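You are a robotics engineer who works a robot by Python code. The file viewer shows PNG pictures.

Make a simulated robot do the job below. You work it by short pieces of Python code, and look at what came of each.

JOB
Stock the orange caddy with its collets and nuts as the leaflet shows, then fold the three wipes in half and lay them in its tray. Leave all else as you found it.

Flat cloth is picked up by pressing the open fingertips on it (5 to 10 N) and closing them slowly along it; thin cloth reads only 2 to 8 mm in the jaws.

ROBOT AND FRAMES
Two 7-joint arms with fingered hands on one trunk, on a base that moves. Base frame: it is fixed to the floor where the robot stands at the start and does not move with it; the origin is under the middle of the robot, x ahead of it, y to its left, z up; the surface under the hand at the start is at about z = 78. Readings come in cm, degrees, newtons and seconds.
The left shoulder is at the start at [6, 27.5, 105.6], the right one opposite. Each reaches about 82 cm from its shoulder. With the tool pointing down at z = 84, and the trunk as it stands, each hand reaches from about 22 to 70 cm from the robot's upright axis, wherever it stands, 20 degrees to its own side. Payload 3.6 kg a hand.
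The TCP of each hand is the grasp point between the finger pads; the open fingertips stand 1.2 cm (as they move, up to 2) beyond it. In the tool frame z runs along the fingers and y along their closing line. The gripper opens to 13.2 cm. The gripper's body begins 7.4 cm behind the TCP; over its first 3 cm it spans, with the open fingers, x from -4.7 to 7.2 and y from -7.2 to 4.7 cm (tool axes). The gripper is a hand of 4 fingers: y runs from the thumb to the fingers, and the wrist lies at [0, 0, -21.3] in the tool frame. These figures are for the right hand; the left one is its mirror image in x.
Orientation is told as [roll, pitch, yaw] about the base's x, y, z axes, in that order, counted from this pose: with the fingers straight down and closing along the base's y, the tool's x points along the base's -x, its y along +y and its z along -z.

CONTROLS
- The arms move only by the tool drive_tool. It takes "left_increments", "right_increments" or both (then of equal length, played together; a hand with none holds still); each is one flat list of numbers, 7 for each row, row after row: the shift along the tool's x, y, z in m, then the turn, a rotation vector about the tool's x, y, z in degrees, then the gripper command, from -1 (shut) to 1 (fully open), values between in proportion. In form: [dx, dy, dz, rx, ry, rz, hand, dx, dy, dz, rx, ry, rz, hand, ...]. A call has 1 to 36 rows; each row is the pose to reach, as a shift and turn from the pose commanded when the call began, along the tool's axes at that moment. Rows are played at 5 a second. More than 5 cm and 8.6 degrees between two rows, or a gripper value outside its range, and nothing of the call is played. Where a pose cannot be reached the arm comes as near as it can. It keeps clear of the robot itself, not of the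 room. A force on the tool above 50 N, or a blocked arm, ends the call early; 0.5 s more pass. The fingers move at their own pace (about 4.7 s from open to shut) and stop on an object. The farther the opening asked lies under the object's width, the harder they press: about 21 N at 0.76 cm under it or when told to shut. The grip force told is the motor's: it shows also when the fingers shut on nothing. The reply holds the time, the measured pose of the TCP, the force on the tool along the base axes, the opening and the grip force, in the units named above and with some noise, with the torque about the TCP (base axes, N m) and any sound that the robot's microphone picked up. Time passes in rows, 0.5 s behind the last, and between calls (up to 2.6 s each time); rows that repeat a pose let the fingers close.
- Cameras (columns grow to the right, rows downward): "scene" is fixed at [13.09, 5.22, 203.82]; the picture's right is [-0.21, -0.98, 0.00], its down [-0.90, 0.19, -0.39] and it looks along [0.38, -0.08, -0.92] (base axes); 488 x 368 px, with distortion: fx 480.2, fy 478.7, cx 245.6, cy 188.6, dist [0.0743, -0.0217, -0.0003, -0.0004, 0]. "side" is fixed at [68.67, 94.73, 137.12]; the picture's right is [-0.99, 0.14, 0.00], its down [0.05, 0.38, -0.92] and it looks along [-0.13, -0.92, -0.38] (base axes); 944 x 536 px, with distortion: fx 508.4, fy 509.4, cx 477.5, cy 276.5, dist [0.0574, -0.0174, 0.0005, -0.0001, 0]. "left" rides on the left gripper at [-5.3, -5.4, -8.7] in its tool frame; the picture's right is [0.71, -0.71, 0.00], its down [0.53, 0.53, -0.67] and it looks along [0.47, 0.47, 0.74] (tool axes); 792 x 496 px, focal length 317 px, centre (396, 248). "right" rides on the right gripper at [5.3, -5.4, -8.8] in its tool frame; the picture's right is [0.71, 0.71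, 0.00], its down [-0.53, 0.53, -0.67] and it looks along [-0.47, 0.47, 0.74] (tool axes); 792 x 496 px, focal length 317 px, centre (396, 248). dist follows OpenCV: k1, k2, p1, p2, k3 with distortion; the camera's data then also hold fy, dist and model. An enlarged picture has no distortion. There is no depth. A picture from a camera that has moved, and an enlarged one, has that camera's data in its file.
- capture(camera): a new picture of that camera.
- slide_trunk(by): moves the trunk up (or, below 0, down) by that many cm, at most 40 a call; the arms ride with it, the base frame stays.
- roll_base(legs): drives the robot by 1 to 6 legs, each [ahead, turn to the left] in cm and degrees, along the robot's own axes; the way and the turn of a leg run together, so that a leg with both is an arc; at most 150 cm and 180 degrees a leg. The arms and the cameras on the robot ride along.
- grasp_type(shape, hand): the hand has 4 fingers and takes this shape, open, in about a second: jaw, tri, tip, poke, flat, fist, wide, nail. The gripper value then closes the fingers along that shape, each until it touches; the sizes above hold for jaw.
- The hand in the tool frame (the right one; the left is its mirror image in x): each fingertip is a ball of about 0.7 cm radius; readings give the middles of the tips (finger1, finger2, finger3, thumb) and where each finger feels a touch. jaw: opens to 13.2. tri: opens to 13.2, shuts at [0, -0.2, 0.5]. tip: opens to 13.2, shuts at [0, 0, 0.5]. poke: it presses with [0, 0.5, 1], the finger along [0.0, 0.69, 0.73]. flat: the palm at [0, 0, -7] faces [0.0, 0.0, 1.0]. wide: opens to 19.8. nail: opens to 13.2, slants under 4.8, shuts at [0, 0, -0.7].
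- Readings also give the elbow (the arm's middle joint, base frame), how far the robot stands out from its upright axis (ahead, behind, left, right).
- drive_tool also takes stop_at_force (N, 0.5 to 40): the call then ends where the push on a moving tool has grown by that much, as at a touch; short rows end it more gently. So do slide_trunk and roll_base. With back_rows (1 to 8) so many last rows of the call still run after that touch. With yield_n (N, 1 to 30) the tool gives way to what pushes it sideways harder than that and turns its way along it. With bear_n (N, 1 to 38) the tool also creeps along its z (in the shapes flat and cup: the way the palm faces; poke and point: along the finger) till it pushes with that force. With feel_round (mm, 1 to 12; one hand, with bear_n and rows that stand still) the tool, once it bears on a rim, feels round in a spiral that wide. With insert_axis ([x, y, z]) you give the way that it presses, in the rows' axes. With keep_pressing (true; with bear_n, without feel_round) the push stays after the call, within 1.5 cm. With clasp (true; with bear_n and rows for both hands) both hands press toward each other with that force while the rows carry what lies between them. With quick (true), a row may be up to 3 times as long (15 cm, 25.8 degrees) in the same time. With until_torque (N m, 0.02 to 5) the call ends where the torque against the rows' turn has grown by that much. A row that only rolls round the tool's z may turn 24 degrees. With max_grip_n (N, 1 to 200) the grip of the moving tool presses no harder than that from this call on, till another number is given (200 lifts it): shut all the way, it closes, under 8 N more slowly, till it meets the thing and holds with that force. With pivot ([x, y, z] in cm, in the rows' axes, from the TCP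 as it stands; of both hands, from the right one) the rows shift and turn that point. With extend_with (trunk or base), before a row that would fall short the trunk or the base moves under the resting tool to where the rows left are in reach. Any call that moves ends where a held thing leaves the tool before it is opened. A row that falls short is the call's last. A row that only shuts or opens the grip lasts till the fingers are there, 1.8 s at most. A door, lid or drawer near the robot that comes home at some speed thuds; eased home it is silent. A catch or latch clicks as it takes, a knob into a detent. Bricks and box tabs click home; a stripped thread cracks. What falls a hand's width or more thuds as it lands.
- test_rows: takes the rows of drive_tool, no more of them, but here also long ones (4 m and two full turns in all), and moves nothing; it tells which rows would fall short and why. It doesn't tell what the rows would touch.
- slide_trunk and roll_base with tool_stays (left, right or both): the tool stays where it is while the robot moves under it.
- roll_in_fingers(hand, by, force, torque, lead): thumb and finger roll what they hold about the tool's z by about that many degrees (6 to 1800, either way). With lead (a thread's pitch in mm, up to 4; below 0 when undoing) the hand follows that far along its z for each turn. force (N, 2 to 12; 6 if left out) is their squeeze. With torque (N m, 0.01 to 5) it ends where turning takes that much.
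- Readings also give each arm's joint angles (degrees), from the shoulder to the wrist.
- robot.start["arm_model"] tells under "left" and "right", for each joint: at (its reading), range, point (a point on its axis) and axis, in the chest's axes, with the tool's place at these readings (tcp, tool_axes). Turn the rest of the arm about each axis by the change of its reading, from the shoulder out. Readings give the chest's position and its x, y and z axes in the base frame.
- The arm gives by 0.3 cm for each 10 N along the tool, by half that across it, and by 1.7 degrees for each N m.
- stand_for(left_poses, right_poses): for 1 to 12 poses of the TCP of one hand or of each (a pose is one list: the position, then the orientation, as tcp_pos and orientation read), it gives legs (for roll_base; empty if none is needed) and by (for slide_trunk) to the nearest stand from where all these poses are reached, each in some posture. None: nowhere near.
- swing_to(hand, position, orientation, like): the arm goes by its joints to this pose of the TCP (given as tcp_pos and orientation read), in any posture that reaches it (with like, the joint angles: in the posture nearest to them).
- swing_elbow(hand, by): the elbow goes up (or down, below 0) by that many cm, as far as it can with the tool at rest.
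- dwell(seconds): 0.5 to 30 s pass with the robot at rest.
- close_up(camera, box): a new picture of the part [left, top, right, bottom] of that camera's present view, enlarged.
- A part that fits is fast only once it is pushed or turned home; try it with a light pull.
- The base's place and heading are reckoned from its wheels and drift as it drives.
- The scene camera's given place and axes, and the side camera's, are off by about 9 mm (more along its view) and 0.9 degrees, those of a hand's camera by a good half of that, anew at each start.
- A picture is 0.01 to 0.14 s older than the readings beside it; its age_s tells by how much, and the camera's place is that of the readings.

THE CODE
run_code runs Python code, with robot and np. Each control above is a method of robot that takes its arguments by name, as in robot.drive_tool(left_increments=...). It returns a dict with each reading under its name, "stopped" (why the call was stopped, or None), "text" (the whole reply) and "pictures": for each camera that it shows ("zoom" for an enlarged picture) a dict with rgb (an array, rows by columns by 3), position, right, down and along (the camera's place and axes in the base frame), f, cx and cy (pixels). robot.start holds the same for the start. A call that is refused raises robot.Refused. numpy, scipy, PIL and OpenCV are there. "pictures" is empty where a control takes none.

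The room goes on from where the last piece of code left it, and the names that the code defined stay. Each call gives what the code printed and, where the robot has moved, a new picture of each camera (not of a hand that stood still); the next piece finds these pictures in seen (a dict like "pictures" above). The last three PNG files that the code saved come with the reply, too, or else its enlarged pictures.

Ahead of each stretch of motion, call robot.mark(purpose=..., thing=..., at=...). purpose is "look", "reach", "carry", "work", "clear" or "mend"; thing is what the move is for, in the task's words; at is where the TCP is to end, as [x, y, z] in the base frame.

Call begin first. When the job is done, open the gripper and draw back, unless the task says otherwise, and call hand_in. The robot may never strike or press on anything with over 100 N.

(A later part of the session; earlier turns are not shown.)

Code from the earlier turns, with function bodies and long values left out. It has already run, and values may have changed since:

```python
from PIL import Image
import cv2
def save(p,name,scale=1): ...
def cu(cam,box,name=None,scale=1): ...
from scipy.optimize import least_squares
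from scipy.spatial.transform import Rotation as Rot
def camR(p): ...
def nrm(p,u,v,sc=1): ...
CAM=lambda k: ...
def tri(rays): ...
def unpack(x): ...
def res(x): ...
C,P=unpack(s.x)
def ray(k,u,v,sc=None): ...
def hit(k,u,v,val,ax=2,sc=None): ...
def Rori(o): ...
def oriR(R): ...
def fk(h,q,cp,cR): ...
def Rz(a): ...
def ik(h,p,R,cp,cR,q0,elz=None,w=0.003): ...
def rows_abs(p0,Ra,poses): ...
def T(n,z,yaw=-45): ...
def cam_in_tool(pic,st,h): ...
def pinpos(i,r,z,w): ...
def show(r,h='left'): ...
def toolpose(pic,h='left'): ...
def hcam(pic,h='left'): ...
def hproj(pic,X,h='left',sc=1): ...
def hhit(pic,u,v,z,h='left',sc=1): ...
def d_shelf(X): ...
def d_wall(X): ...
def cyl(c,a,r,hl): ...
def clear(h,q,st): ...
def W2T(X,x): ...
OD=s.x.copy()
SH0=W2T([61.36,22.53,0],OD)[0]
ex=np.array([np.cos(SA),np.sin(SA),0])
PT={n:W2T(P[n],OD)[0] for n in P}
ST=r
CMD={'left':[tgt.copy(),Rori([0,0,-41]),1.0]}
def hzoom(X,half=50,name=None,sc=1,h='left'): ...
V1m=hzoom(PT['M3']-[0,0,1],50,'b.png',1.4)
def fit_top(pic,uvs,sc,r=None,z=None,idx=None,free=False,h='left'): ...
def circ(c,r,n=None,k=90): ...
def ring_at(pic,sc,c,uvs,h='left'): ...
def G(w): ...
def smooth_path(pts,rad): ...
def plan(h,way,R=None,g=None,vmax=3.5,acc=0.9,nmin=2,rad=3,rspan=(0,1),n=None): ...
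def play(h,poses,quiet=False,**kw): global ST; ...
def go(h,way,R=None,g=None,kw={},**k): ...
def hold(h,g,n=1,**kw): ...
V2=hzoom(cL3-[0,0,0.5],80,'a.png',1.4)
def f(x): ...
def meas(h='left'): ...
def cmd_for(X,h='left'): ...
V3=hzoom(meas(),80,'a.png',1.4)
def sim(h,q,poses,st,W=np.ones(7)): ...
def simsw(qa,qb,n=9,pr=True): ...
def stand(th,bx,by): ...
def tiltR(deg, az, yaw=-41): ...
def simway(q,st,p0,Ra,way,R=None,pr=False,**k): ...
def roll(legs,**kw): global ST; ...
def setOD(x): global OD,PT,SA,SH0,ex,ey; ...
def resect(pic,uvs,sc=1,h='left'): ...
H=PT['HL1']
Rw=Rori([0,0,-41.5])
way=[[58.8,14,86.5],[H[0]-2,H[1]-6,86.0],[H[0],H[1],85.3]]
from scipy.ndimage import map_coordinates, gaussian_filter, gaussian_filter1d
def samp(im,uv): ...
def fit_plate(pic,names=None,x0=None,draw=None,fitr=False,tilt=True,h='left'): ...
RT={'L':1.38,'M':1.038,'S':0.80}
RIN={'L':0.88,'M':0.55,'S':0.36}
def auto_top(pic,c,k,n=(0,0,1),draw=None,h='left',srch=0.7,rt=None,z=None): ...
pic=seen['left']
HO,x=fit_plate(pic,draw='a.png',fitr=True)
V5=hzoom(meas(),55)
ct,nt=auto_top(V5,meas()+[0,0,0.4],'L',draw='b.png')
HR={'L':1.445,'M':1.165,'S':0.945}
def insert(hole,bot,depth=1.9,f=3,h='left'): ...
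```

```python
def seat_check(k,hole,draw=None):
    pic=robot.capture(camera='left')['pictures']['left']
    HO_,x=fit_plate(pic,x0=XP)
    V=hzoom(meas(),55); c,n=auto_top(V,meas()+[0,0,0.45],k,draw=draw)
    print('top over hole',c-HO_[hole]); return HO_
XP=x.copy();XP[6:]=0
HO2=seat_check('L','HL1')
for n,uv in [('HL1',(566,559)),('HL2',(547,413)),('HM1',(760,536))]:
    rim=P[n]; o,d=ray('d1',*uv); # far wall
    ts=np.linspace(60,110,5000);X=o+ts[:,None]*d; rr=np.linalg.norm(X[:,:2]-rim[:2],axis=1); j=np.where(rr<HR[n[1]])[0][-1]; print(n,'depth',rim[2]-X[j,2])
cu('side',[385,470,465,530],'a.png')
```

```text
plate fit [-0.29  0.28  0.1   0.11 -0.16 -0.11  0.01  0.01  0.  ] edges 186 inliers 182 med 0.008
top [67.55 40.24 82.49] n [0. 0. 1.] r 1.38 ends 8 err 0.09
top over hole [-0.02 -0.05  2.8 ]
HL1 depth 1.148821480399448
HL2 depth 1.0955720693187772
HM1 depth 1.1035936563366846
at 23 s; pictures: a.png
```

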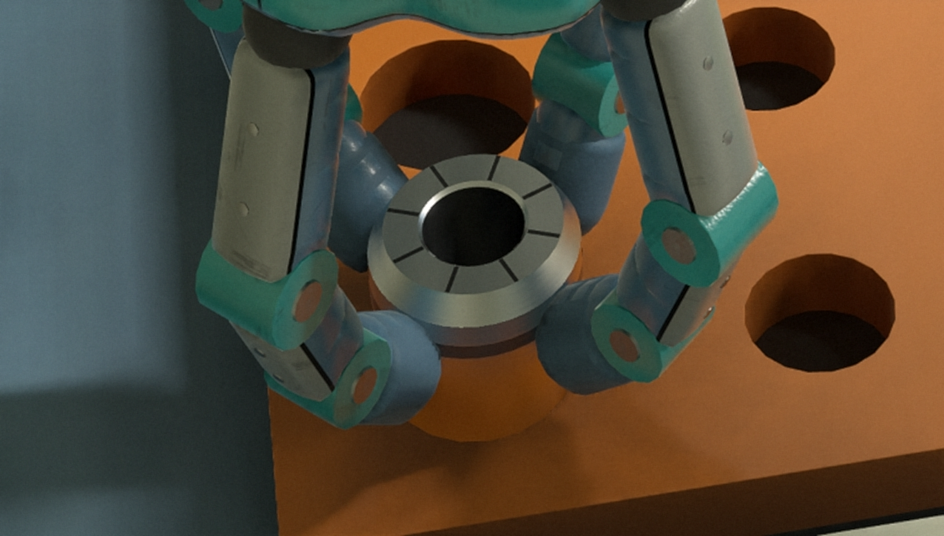

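```python
def release(w,n=3,h='left'):
    p,R,g=CMD[h]; return [(p,R,G(w))]*n
def check_path(ps,h='left'):
    qs=sim(h,ST[h+'_joint angles'],ps,ST); cs=[clear(h,q_,ST) for q_ in qs]
    print('  predicted: shelf',min(c[3] for c in cs),'wall',min(c[4] for c in cs),'q2max',np.max(qs,0)[1].round(0),'q4min',np.min(qs,0)[3].round(0),'end',qs[-1].round(0),cs[-1][2][3].round(0),'rows',len(ps))
    return min(c[3] for c in cs),min(c[4] for c in cs)
setOD(OD+[-0.2,0.15,0.1,0])
p=CMD['left'][0]; T2=PT['L2']; print(T2)
Rt=tiltR(6,3,-41.5)
ps=plan('left',[[p[0],p[1],85.2],[70,22,85.0],[T2[0]-1,T2[1]+3,84.8],[T2[0]-0.25,T2[1],84.3]],Rt,g=G(4.7),rad=[1.2,10,2],rspan=(0.2,0.8))
sh,wl=check_path(ps)
print(robot.test_rows(left_increments=rows_abs(CMD['left'][0],CMD['left'][1],ps))['text'])
print('table back edge',hhit(seen['left'],0,72,77.9),hhit(seen['left'],140,258,77.9), [(v-SH0)@ex for v in (hhit(seen['left'],0,72,77.9),hhit(seen['left'],140,258,77.9))],(T2-SH0)@ex)
if sh>1 and wl>1:
    robot.mark(purpose='clear',thing='large collet',at=[float(p[0]),float(p[1]),85.0])
    play('left',release(4.7,1))
    robot.mark(purpose='reach',thing='large collet',at=[float(T2[0]),float(T2[1]),81.4])
    r=play('left',ps)
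    V=hzoom(T2,60); c2,n2=auto_top(V,T2,'L',draw='a.png')
```

```text
[80.14 -1.02 81.81]
  predicted: shelf 3.2 wall 2.2 q2max 117.0 q4min 45.0 end [  79.   51.  -57.   45. -104.   91.  -87.] [ 55.  17. 103.] rows 18
every row is in reach
left fingertips at the last pose, as now bent (base frame): [[81.6, -2.3, 84.0], [81.3, 0.6, 83.9], [78.5, 0.4, 83.6], [78.7, -2.4, 83.6]]
table back edge [82.44 36.29 77.9 ] [81.82 45.53 77.9 ] [np.float64(21.59782421555744), np.float64(21.539198545915962)] 17.022990966059325
t 25.3 stopped None {'tcp_pos': [67.57, 40.19, 81.99], 'orientation': [0.3, 0.3, -41.3], 'wrist_force': [-0.1, -0.1, 0.2], 'torque': [0.0, -0.01, 0.01], 'grip_width': 4.54, 'grasp_force': 0.1, 'joint angles': [34.9, 115.8, -63.3, 85.6, -60.1, 63.5, -117.3], 'elbow': [41.31, 43.9, 115.0]}
  | ["left joints allow a turn about the tool's z of: [50.0, -290.0]"]
  cmd [67.58 40.11 82.05] clear shelf/wall/elbow-low [13.5, 10.8, 108.3]
t 29.3 stopped None {'tcp_pos': [79.95, -0.98, 84.19], 'orientation': [4.6, -4.1, -41.5], 'wrist_force': [-0.3, 0.3, -0.2], 'torque': [-0.04, -0.05, 0.0], 'grip_width': 4.54, 'grasp_force': 0.1, 'joint angles': [79.0, 51.4, -56.0, 45.7, -104.7, 91.4, -86.6], 'elbow': [55.3, 17.11, 103.39]}
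  | ["left joints allow a turn about the tool's z of: [80.0, -260.0]"]
  cmd [79.89 -1.02 84.3 ] clear shelf/wall/elbow-low [4.1, 2.3, 97.6]
top [80.42 -1.   81.9 ] n [-0.01 -0.01  1.  ] r 1.38 ends 8 err 0.07
at 29 s; pictures: scene, left, side, a.png
```

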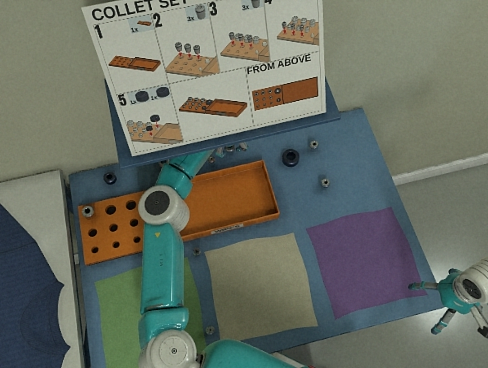

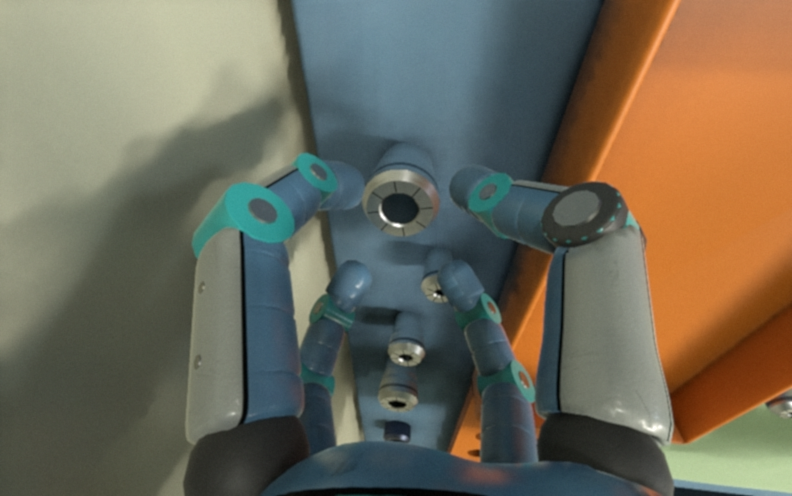

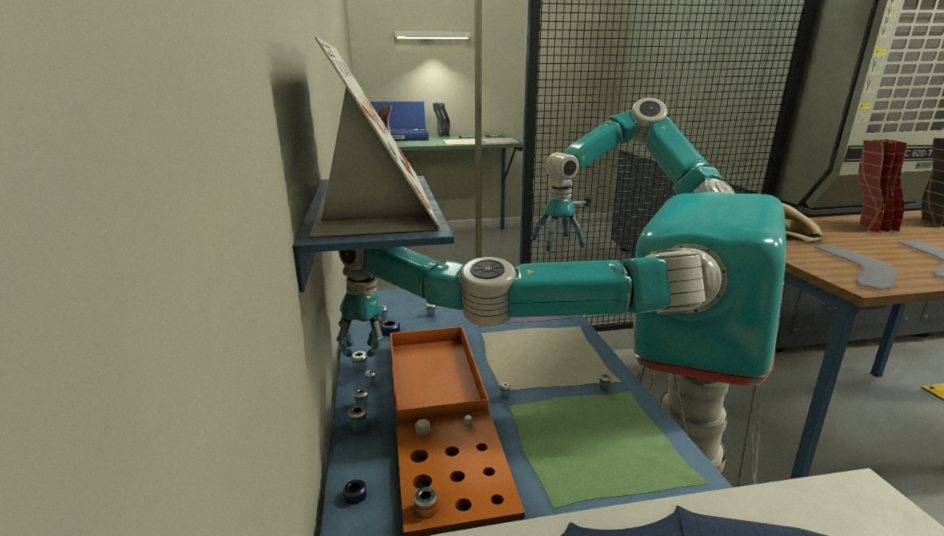

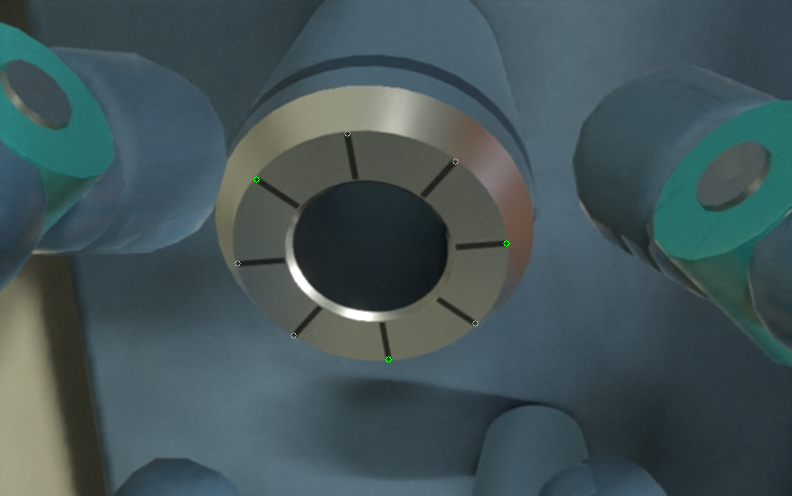

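```python
GC=Rori([0,0,-41.5]).T@np.array([0,0.14,0])+[0,0,0.5]
def pick(c,V,w,d=0.85,f=10,nclose=4,h='left'):
    tp,Rt=toolpose(V,h); dl=np.array(c)-[0,0,d]-(tp+Rt@GC); p=CMD[h][0]; t=p+dl
    ps=plan(h,[p+[dl[0],dl[1],dl[2]*0.35],t],nmin=5,rad=0.6,acc=0.6)
    ps+=[(t,CMD[h][1],G(max(w-1.3,0.3)))]*nclose
    print('  pick delta',dl); r=play(h,ps,max_grip_n=f); print('  touch',r.get(h+'_touch')); return r
def look_place(k,hole,names=None,draw=True):
    global XP
    pic=robot.capture(camera='left')['pictures']['left']
    HO_,x=fit_plate(pic,names=names,draw='a.png' if draw else None)
    V=hzoom(meas(),55); c,n=auto_top(V,meas()+[0,0.1,0.4],k,draw='b.png' if draw else None)
    # refer both to one tool pose
    c=c-toolpose(V)[0]+toolpose(pic)[0]
    bot=c-LEN[k]*n; print('hole',HO_[hole],'bottom',bot,'delta',HO_[hole]-bot); return HO_[hole],bot,n
LEN={'L':4.0,'M':3.4,'S':3.15}
r=pick(c2,V,3.3)
if 2.8<r['left_grip_width']<3.4 and not r['stopped']:
    p=CMD['left'][0];H=PT['HL2']
    ps=plan('left',[[p[0]-0.3,p[1],86.2],[73,12,86.3],[H[0]+0.5,H[1]-6,85.9],[H[0],H[1],85.2]],rad=[1.8,8,4])
    sh,wl=check_path(ps)
    if sh>1 and wl>1:
        robot.mark(purpose='carry',thing='large collet',at=[float(H[0]),float(H[1]),82.0])
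        r=play('left',ps)
        hole,bot,n=look_place('L','HL2',[n for n in P if n[0]=='H' and n!='HL1'])
```

```text
pick delta [ 0.44 -0.12 -2.64]
t 32.6 stopped None {'tcp_pos': [80.41, -1.04, 81.56], 'orientation': [4.6, -4.1, -41.5], 'wrist_force': [-0.1, 0.1, 0.0], 'torque': [-0.02, -0.02, 0.0], 'grip_width': 2.53, 'grasp_force': 9.6, 'joint angles': [77.5, 49.4, -56.7, 42.7, -105.1, 88.4, -88.1], 'elbow': [55.1, 16.41, 102.19]}
  | ["left joints allow a turn about the tool's z of: [80.0, -260.0]"]
  cmd [80.33 -1.14 81.66] clear shelf/wall/elbow-low [6.8, 2.1, 96.4]
  touch [[-1.6, 0.05, 0.51], [-0.01, 1.76, 0.52], [1.58, 0.08, 0.53], [0.03, -1.39, 0.53]]
at 33 s; pictures: scene, left, side
```

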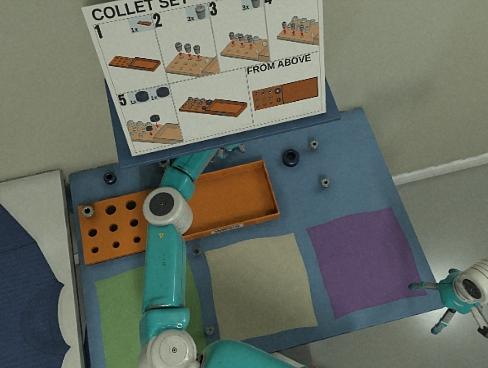

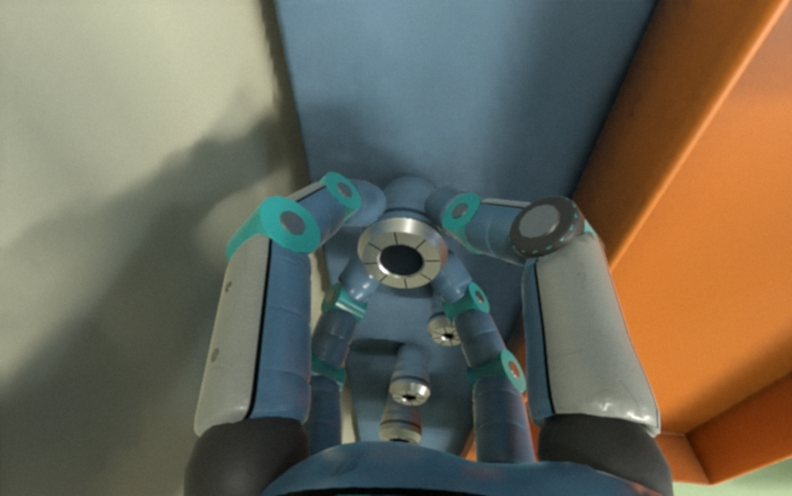

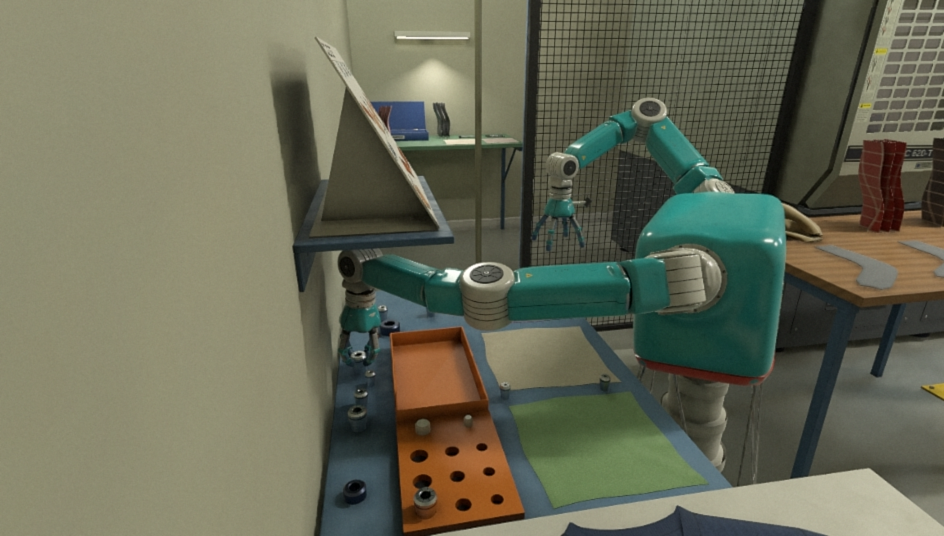

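```python
print(ST['left_fingertips'])
V=hzoom(meas(),75); c,n=auto_top(V,c2,'L',draw='a.png'); print(c2,toolpose(V)[0])
```

```text
[[-1.99, -0.03, 0.53], [-0.08, 2.1, 0.5], [2.05, 0.03, 0.43], [-0.08, -1.87, 0.48]]
top [80.53 -0.8  82.03] n [0.01 0.   1.  ] r 1.38 ends 8 err 0.07
[80.42 -1.   81.9 ] [80.39 -1.09 81.54]
at 33 s; pictures: a.png
```

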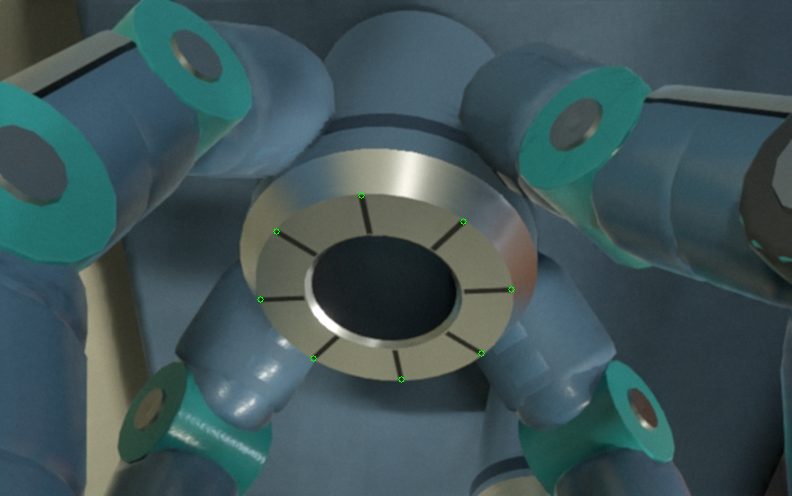

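```python
def carry(way,hole,k,thing,rad,R=None,**kk):
    global hole_,bot_,n_
    ps=plan('left',way,R,rad=rad,**kk); sh,wl=check_path(ps)
    assert sh>1 and wl>0.8
    H=PT[hole]; robot.mark(purpose='carry',thing=thing,at=[float(H[0]),float(H[1]),82.0])
    r=play('left',ps)
    if k: hole_,bot_,n_=look_place(k,hole,[n for n in P if n[0]=='H' and n not in FILLED])
FILLED=['HL1']
p=CMD['left'][0];H=PT['HL2']
carry([[p[0]-0.3,p[1],86.2],[73,12,86.3],[H[0]+0.5,H[1]-6,85.9],[H[0],H[1],85.0]],'HL2','L','large collet',[1.8,8,4])
```

```text
predicted: shelf 2.1 wall 1.7 q2max 119.0 q4min 43.0 end [  37.  119.  -58.   96.  -67.   61. -104.] [ 40.  44. 116.] rows 16
t 37.0 stopped None {'tcp_pos': [68.06, 34.68, 84.93], 'orientation': [4.3, -4.0, -41.4], 'wrist_force': [0.0, -0.2, -1.8], 'torque': [0.02, -0.01, 0.01], 'grip_width': 2.5, 'grasp_force': 10.3, 'joint angles': [35.8, 118.7, -56.3, 96.0, -66.7, 61.4, -104.1], 'elbow': [40.4, 43.79, 116.6]}
  | ["left joints allow a turn about the tool's z of: [60.0, -280.0]"]
  cmd [67.99 34.6  85.  ] clear shelf/wall/elbow-low [7.4, 11.8, 109.9]
plate fit [-0.01  0.12 -0.01  0.07 -0.07 -0.    0.01  0.    0.  ] edges 267 inliers 261 med 0.008
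top [68.16 34.9  85.42] n [0. 0. 1.] r 1.38 ends 8 err 0.16
hole [67.98 34.72 79.66] bottom [68.15 34.88 81.42] delta [-0.17 -0.17 -1.76]
at 37 s; pictures: scene, left, side, a.png, b.png
```

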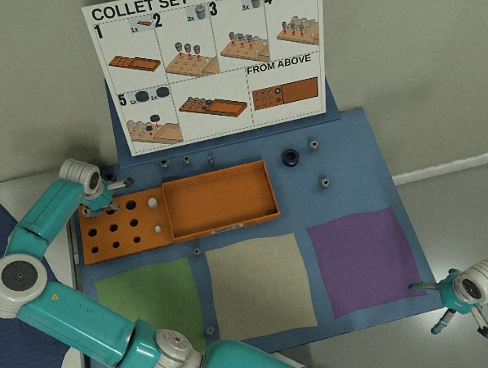

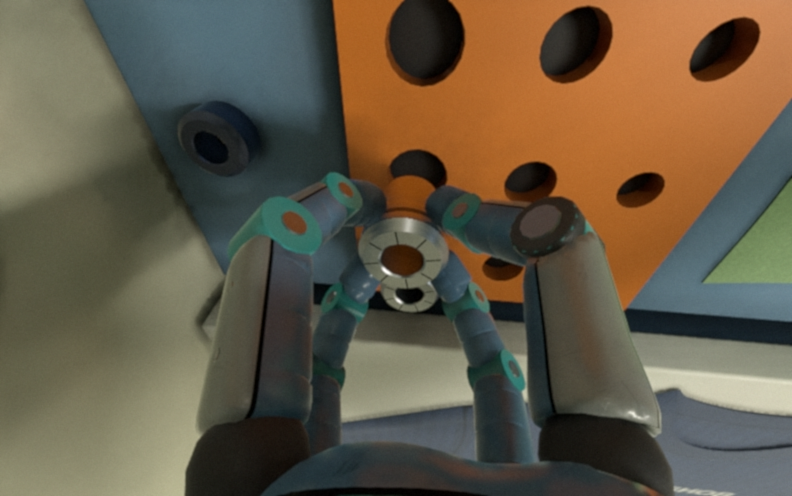

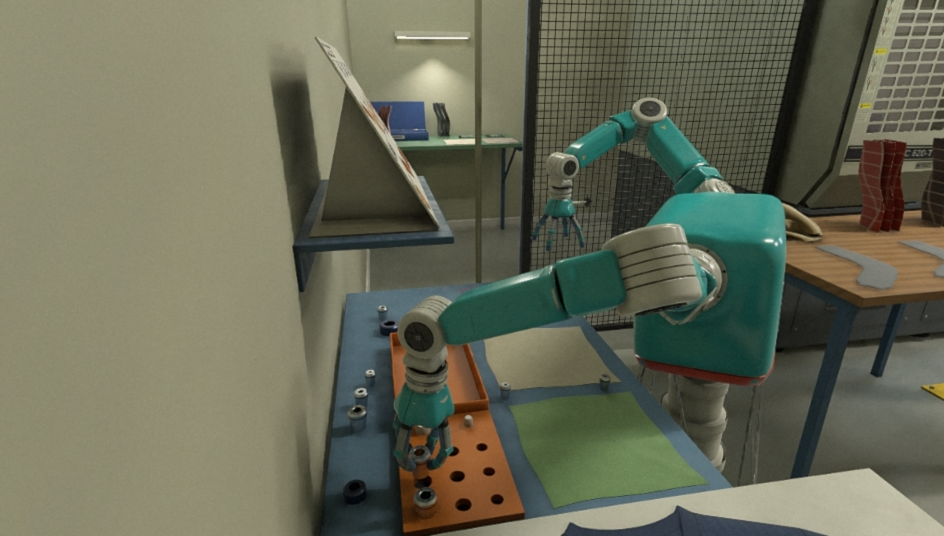

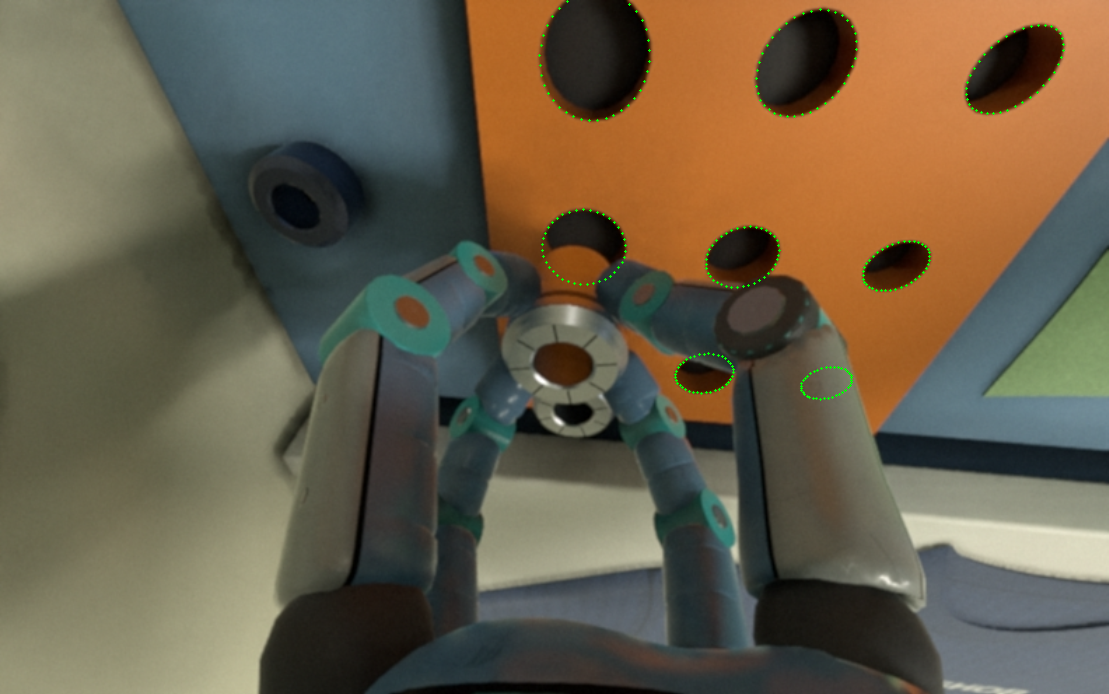

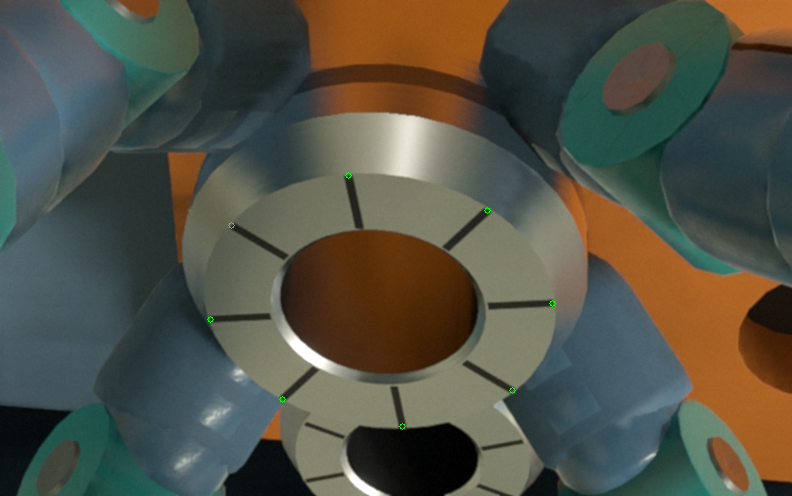

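```python
def seat(k,hole,thing,wopen):
    r=insert(hole_,bot_,depth=1.6)
    pic=robot.capture(camera='left')['pictures']['left']
    HO_,x=fit_plate(pic,names=[n for n in P if n[0]=='H' and n not in FILLED+[hole]] or None)
    V=hzoom(meas(),55); c,n=auto_top(V,meas()+[0,0.1,0.45],k)
    d=c-hole_; print('top over hole (hover fit)',d,'expected',LEN[k]-1.2)
    ok=abs(d[2]-(LEN[k]-1.2))<0.22 and np.hypot(d[0],d[1])<0.3
    if ok:
        p=CMD['left'][0]; robot.mark(purpose='clear',thing=thing,at=[float(p[0]),float(p[1]),85.0])
        play('left',release(wopen,1),quiet=True); print('  opened',ST['left_grip_width'],ST['left_wrist_force']); FILLED.append(hole)
    return ok
def reach(name,k,thing,way,R,w,rad,**kk):
    global c_,V_
    T_=PT[name]; ps=plan('left',way,R,g=G(w),rad=rad,**kk); sh,wl=check_path(ps); assert sh>1 and wl>0.8
    t=robot.test_rows(left_increments=rows_abs(CMD['left'][0],CMD['left'][1],ps))['text']; assert t.startswith('every'),t
    robot.mark(purpose='reach',thing=thing,at=[float(T_[0]),float(T_[1]),float(T_[2]-0.4)])
    play('left',ps)
    V_=hzoom(T_,60,'a.png' if not k else None)
    if k: c_,n=auto_top(V_,T_,k,draw='a.png'); print('map',T_)
if seat('L','HL2','large collet',4.6):
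    p=CMD['left'][0];T_=PT['L1']+[0.15,0,0]
    reach('L1','L','large collet',[[p[0],p[1],85.0],[T_[0]-1.5,T_[1]+3,84.6],[T_[0]-0.2,T_[1],84.2]],None,4.6,[1.2,3])
```

```text
t 39.4 stopped stopped in row 9 (left hand): the force on the tool changed by as much as was asked; the commanded pose now lies on the row's line, as far along as the tool got {'tcp_pos': [67.85, 34.43, 81.95], 'orientation': [4.3, -4.0, -41.4], 'wrist_force': [0.1, -0.1, -0.4], 'torque': [0.03, 0.0, 0.01], 'grip_width': 2.52, 'grasp_force': 9.7, 'joint angles': [33.9, 116.5, -57.6, 97.0, -69.0, 57.5, -102.2], 'elbow': [41.21, 43.8, 115.59]}
  | ["left joints allow a turn about the tool's z of: [70.0, -270.0]", "stopped in row 9 (left hand): the force on the tool changed by as much as was asked; the commanded pose now lies on the row's line, as far along as the tool got"]
  cmd [67.85 34.43 81.95] clear shelf/wall/elbow-low [9.4, 12.5, 108.8]
  delta [-0.17 -0.17 -1.76] depth below rim 1.22
plate fit [-0.    0.11 -0.01  0.2  -0.1  -0.06  0.02  0.01  0.  ] edges 199 inliers 194 med 0.01
top [67.95 34.63 82.47] n [ 0. -0.  1.] r 1.38 ends 8 err 0.12
top over hole (hover fit) [-0.03 -0.09  2.81] expected 2.8
  opened 4.46 [0.1, 0.0, -0.2]
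  predicted: shelf 3.8 wall 2.3 q2max 118.0 q4min 69.0 end [ 60.  80. -49.  69. -94.  87. -93.] [ 52.  34. 104.] rows 11
t 43.3 stopped None {'tcp_pos': [78.93, 18.39, 84.19], 'orientation': [4.6, -4.2, -41.5], 'wrist_force': [0.1, 0.1, -0.1], 'torque': [-0.02, 0.01, 0.01], 'grip_width': 4.47, 'grasp_force': 0.1, 'joint angles': [59.1, 79.8, -47.6, 69.3, -95.2, 88.2, -92.9], 'elbow': [52.18, 33.81, 104.19]}
  | ["left joints allow a turn about the tool's z of: [80.0, -260.0]"]
  cmd [78.83 18.31 84.2 ] clear shelf/wall/elbow-low [4.2, 2.1, 99.0]
top [79.02 18.35 81.83] n [-0.   -0.01  1.  ] r 1.38 ends 8 err 0.09
map [78.88 18.31 81.83]
at 43 s; pictures: scene, left, side, a.png
```

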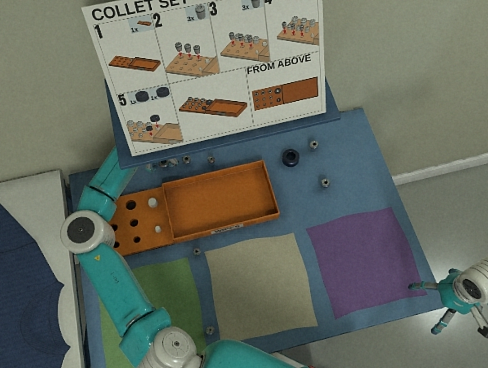

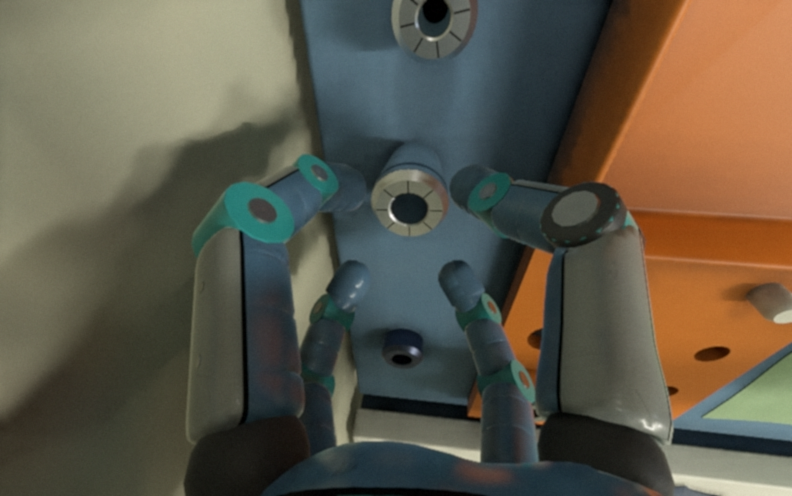

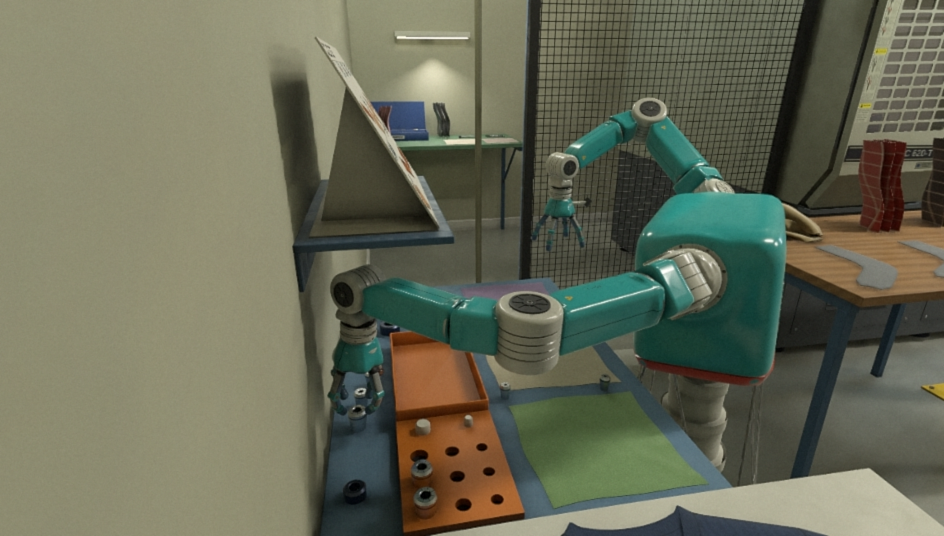

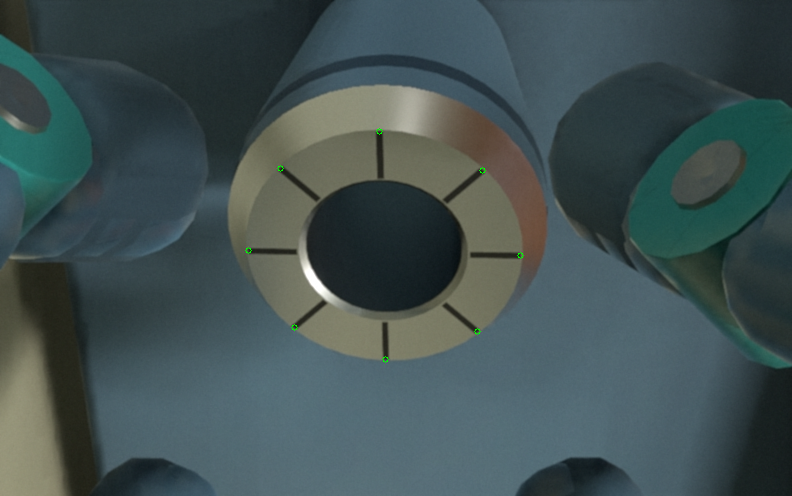

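```python
def held(r): return (not r['stopped']) and r.get('left_touch') is not None and sum(t is not None and len(t)==3 for t in r['left_touch'])>=4 and r['left_grasp_force']>4
r=pick(c_,V_,3.3); assert held(r)
p=CMD['left'][0];H=PT['HL3']
carry([[p[0]-0.3,p[1]+0.3,85.3],[H[0]+2,H[1]-1.5,85.3],[H[0]-0.15,H[1]-0.05,84.9]],'HL3','L','large collet',[2,2])
```

```text
pick delta [ 0.06 -0.14 -2.7 ]
t 47.0 stopped None {'tcp_pos': [78.89, 18.3, 81.51], 'orientation': [4.5, -4.3, -41.5], 'wrist_force': [0.1, 0.3, 0.0], 'torque': [-0.04, 0.01, 0.01], 'grip_width': 2.75, 'grasp_force': 10.1, 'joint angles': [56.6, 78.8, -48.2, 69.5, -95.8, 85.1, -92.5], 'elbow': [52.2, 33.91, 103.21]}
  | ["left joints allow a turn about the tool's z of: [80.0, -260.0]"]
  cmd [78.89 18.16 81.5 ] clear shelf/wall/elbow-low [6.7, 2.5, 98.0]
  touch [[-1.71, -0.1, 0.39], [-0.01, 1.68, 0.51], [1.57, 0.06, 0.54], [0.02, -1.47, 0.45]]
  predicted: shelf 3.2 wall 2.3 q2max 113.0 q4min 69.0 end [ 36. 113. -48. 100. -74.  67. -93.] [ 42.  43. 114.] rows 10
t 49.8 stopped None {'tcp_pos': [68.17, 29.09, 84.92], 'orientation': [4.4, -4.3, -41.4], 'wrist_force': [0.2, 0.0, -1.5], 'torque': [0.0, 0.03, 0.01], 'grip_width': 2.75, 'grasp_force': 9.7, 'joint angles': [34.8, 113.4, -47.1, 99.8, -73.9, 66.5, -92.5], 'elbow': [42.2, 43.41, 114.58]}
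  | ["left joints allow a turn about the tool's z of: [80.0, -260.0]"]
  cmd [68.17 28.97 84.9 ] clear shelf/wall/elbow-low [4.5, 12.1, 108.1]
plate fit [ 0.05  0.1  -0.03  0.07 -0.05 -0.07  0.   -0.   -0.  ] edges 159 inliers 154 med 0.008
top [68.27 29.25 85.39] n [-0.01 -0.    1.  ] r 1.38 ends 8 err 0.16
hole [68.37 29.11 79.63] bottom [68.29 29.25 81.39] delta [ 0.08 -0.14 -1.76]
at 50 s; pictures: scene, left, side, a.png, b.png
```

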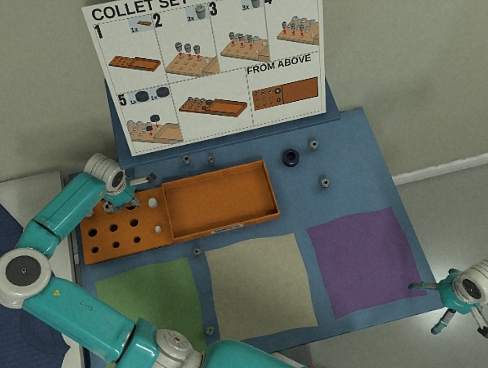

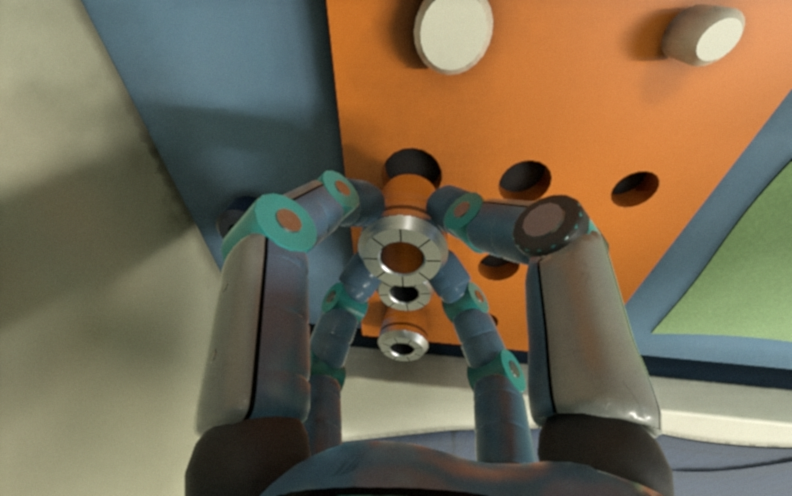

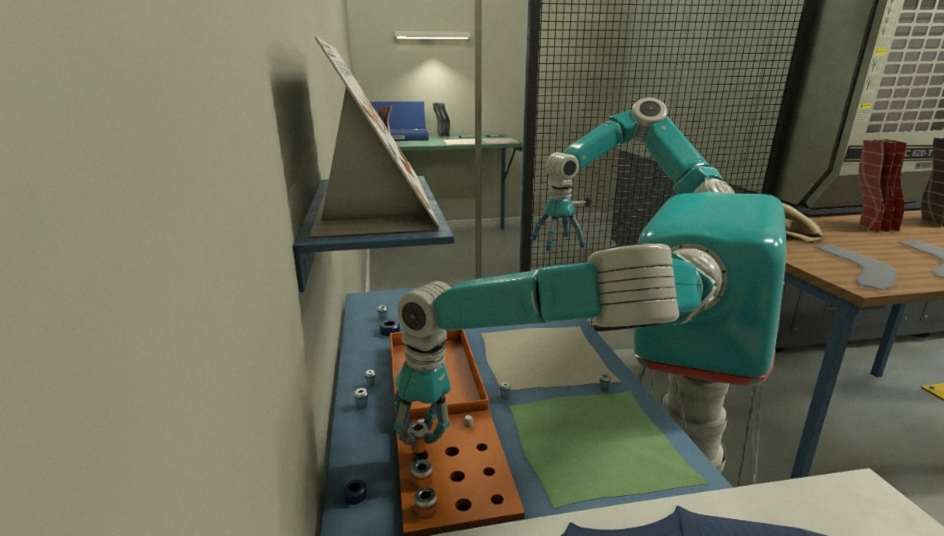

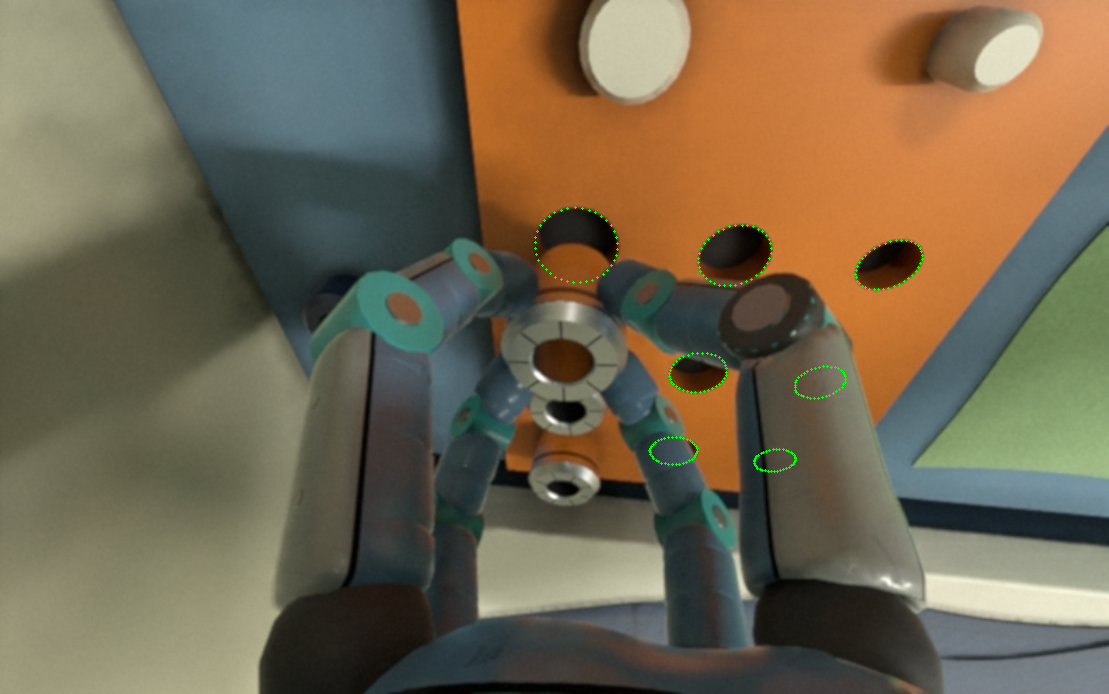

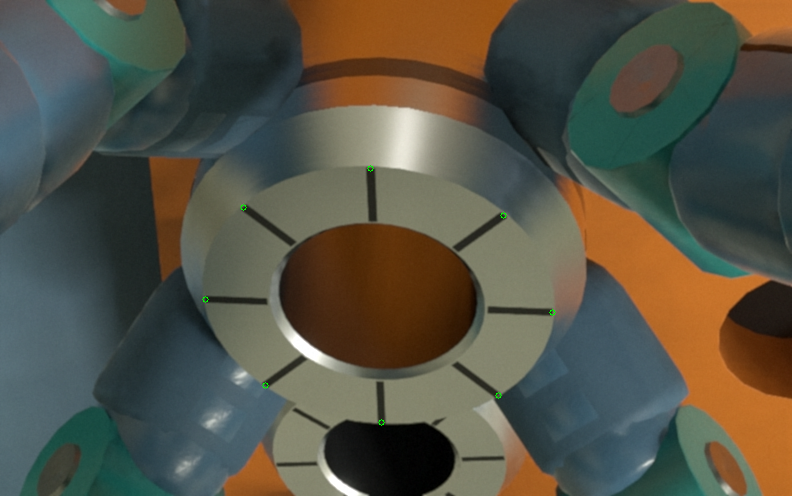

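```python
VPB=hzoom(PT['PB'],45); VPS=hzoom(PT['PS'],45); save(VPB,'pb.png'); save(VPS,'ps.png')
def seat(k,hole,thing,wopen):
    r=insert(hole_,bot_,depth=1.6)
    V=hzoom(meas(),55); c,n=auto_top(V,meas()+[0,0.1,0.45],k)
    d=c-hole_; print('top over hole',d,'expected',round(LEN[k]-1.2,2))
    ok=abs(d[2]-(LEN[k]-1.2))<0.22 and np.hypot(d[0],d[1])<0.3
    if ok:
        p=CMD['left'][0]; robot.mark(purpose='clear',thing=thing,at=[float(p[0]),float(p[1]),85.0])
        play('left',release(wopen,1),quiet=True); print('  opened',ST['left_grip_width'],ST['left_wrist_force']); FILLED.append(hole)
    return ok
if seat('L','HL3','large collet',4.4):
    p=CMD['left'][0];T_=PT['M1']+[0.15,0,0]
    reach('M1','M','middle collet',[[p[0],p[1],84.8],[T_[0]-1.5,T_[1]+3,84.3],[T_[0]-0.2,T_[1],83.7]],None,4.0,[1.2,3])
cp=np.array(ST['chest position']);cR=np.array(ST['chest axes']).T
for n in ['M3','M2','NB']:
    for tl in range(0,40,3):
        az=np.degrees(np.arctan2(PT[n][1]-22,PT[n][0]-22))
        q,e,pts=ik('left',PT[n]-[0,0,0.4],tiltR(tl,az,-41.5),cp,cR,np.array([90,20,-60,30,-100,80,-70.]),elz=103)
        if e<0.02 and q[3]>14: print(n,PT[n],'az',az.round(),'tilt',tl,q.round(0)); break
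```

```text
t 52.2 stopped stopped in row 9 (left hand): the force on the tool changed by as much as was asked; the commanded pose now lies on the row's line, as far along as the tool got {'tcp_pos': [68.26, 28.94, 81.99], 'orientation': [4.4, -4.3, -41.5], 'wrist_force': [0.0, 0.5, -0.3], 'torque': [-0.03, 0.0, 0.01], 'grip_width': 2.68, 'grasp_force': 9.8, 'joint angles': [33.0, 110.7, -48.3, 99.8, -76.7, 63.5, -91.1], 'elbow': [43.0, 43.4, 113.29]}
  | ["left joints allow a turn about the tool's z of: [80.0, -260.0]", "stopped in row 9 (left hand): the force on the tool changed by as much as was asked; the commanded pose now lies on the row's line, as far along as the tool got"]
  cmd [68.26 28.94 81.99] clear shelf/wall/elbow-low [7.3, 12.4, 106.7]
  delta [ 0.08 -0.14 -1.76] depth below rim 1.17
top [68.37 29.09 82.43] n [-0.01 -0.01  1.  ] r 1.38 ends 8 err 0.12
top over hole [-0.   -0.02  2.8 ] expected 2.8
  opened 4.33 [0.1, 0.2, 0.0]
  predicted: shelf 3.7 wall 2.7 q2max 112.0 q4min 67.0 end [  64.   71.  -48.   67. -100.   91.  -88.] [ 54.  30. 103.] rows 11
t 55.9 stopped None {'tcp_pos': [78.81, 11.73, 83.67], 'orientation': [4.6, -4.3, -41.5], 'wrist_force': [0.0, 0.0, -0.1], 'torque': [-0.01, 0.01, 0.01], 'grip_width': 4.02, 'grasp_force': 0.0, 'joint angles': [63.4, 71.2, -47.2, 67.5, -100.7, 91.2, -87.2], 'elbow': [53.92, 29.58, 102.68]}
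  | ["left joints allow a turn about the tool's z of: [80.0, -260.0]"]
  cmd [78.78 11.81 83.7 ] clear shelf/wall/elbow-low [4.7, 2.9, 97.1]
top [78.98 11.92 81.14] n [-0.   -0.01  1.  ] r 1.038 ends 8 err 0.07
map [78.83 11.81 81.23]
M3 [ 63.87 -25.32  81.26] az -48.0 tilt 0 [  92.   12.  -60.   15. -104.   89.  -75.]
M2 [ 76.29 -25.21  81.24] az -41.0 tilt 27 [ 89.  26. -78.  29. -94.  58. -73.]
NB [ 74.32 -17.93  80.15] az -37.0 tilt 9 [ 88.  29. -73.  27. -93.  77. -80.]
at 56 s; pictures: scene, left, side, pb.png, ps.png, a.png
```

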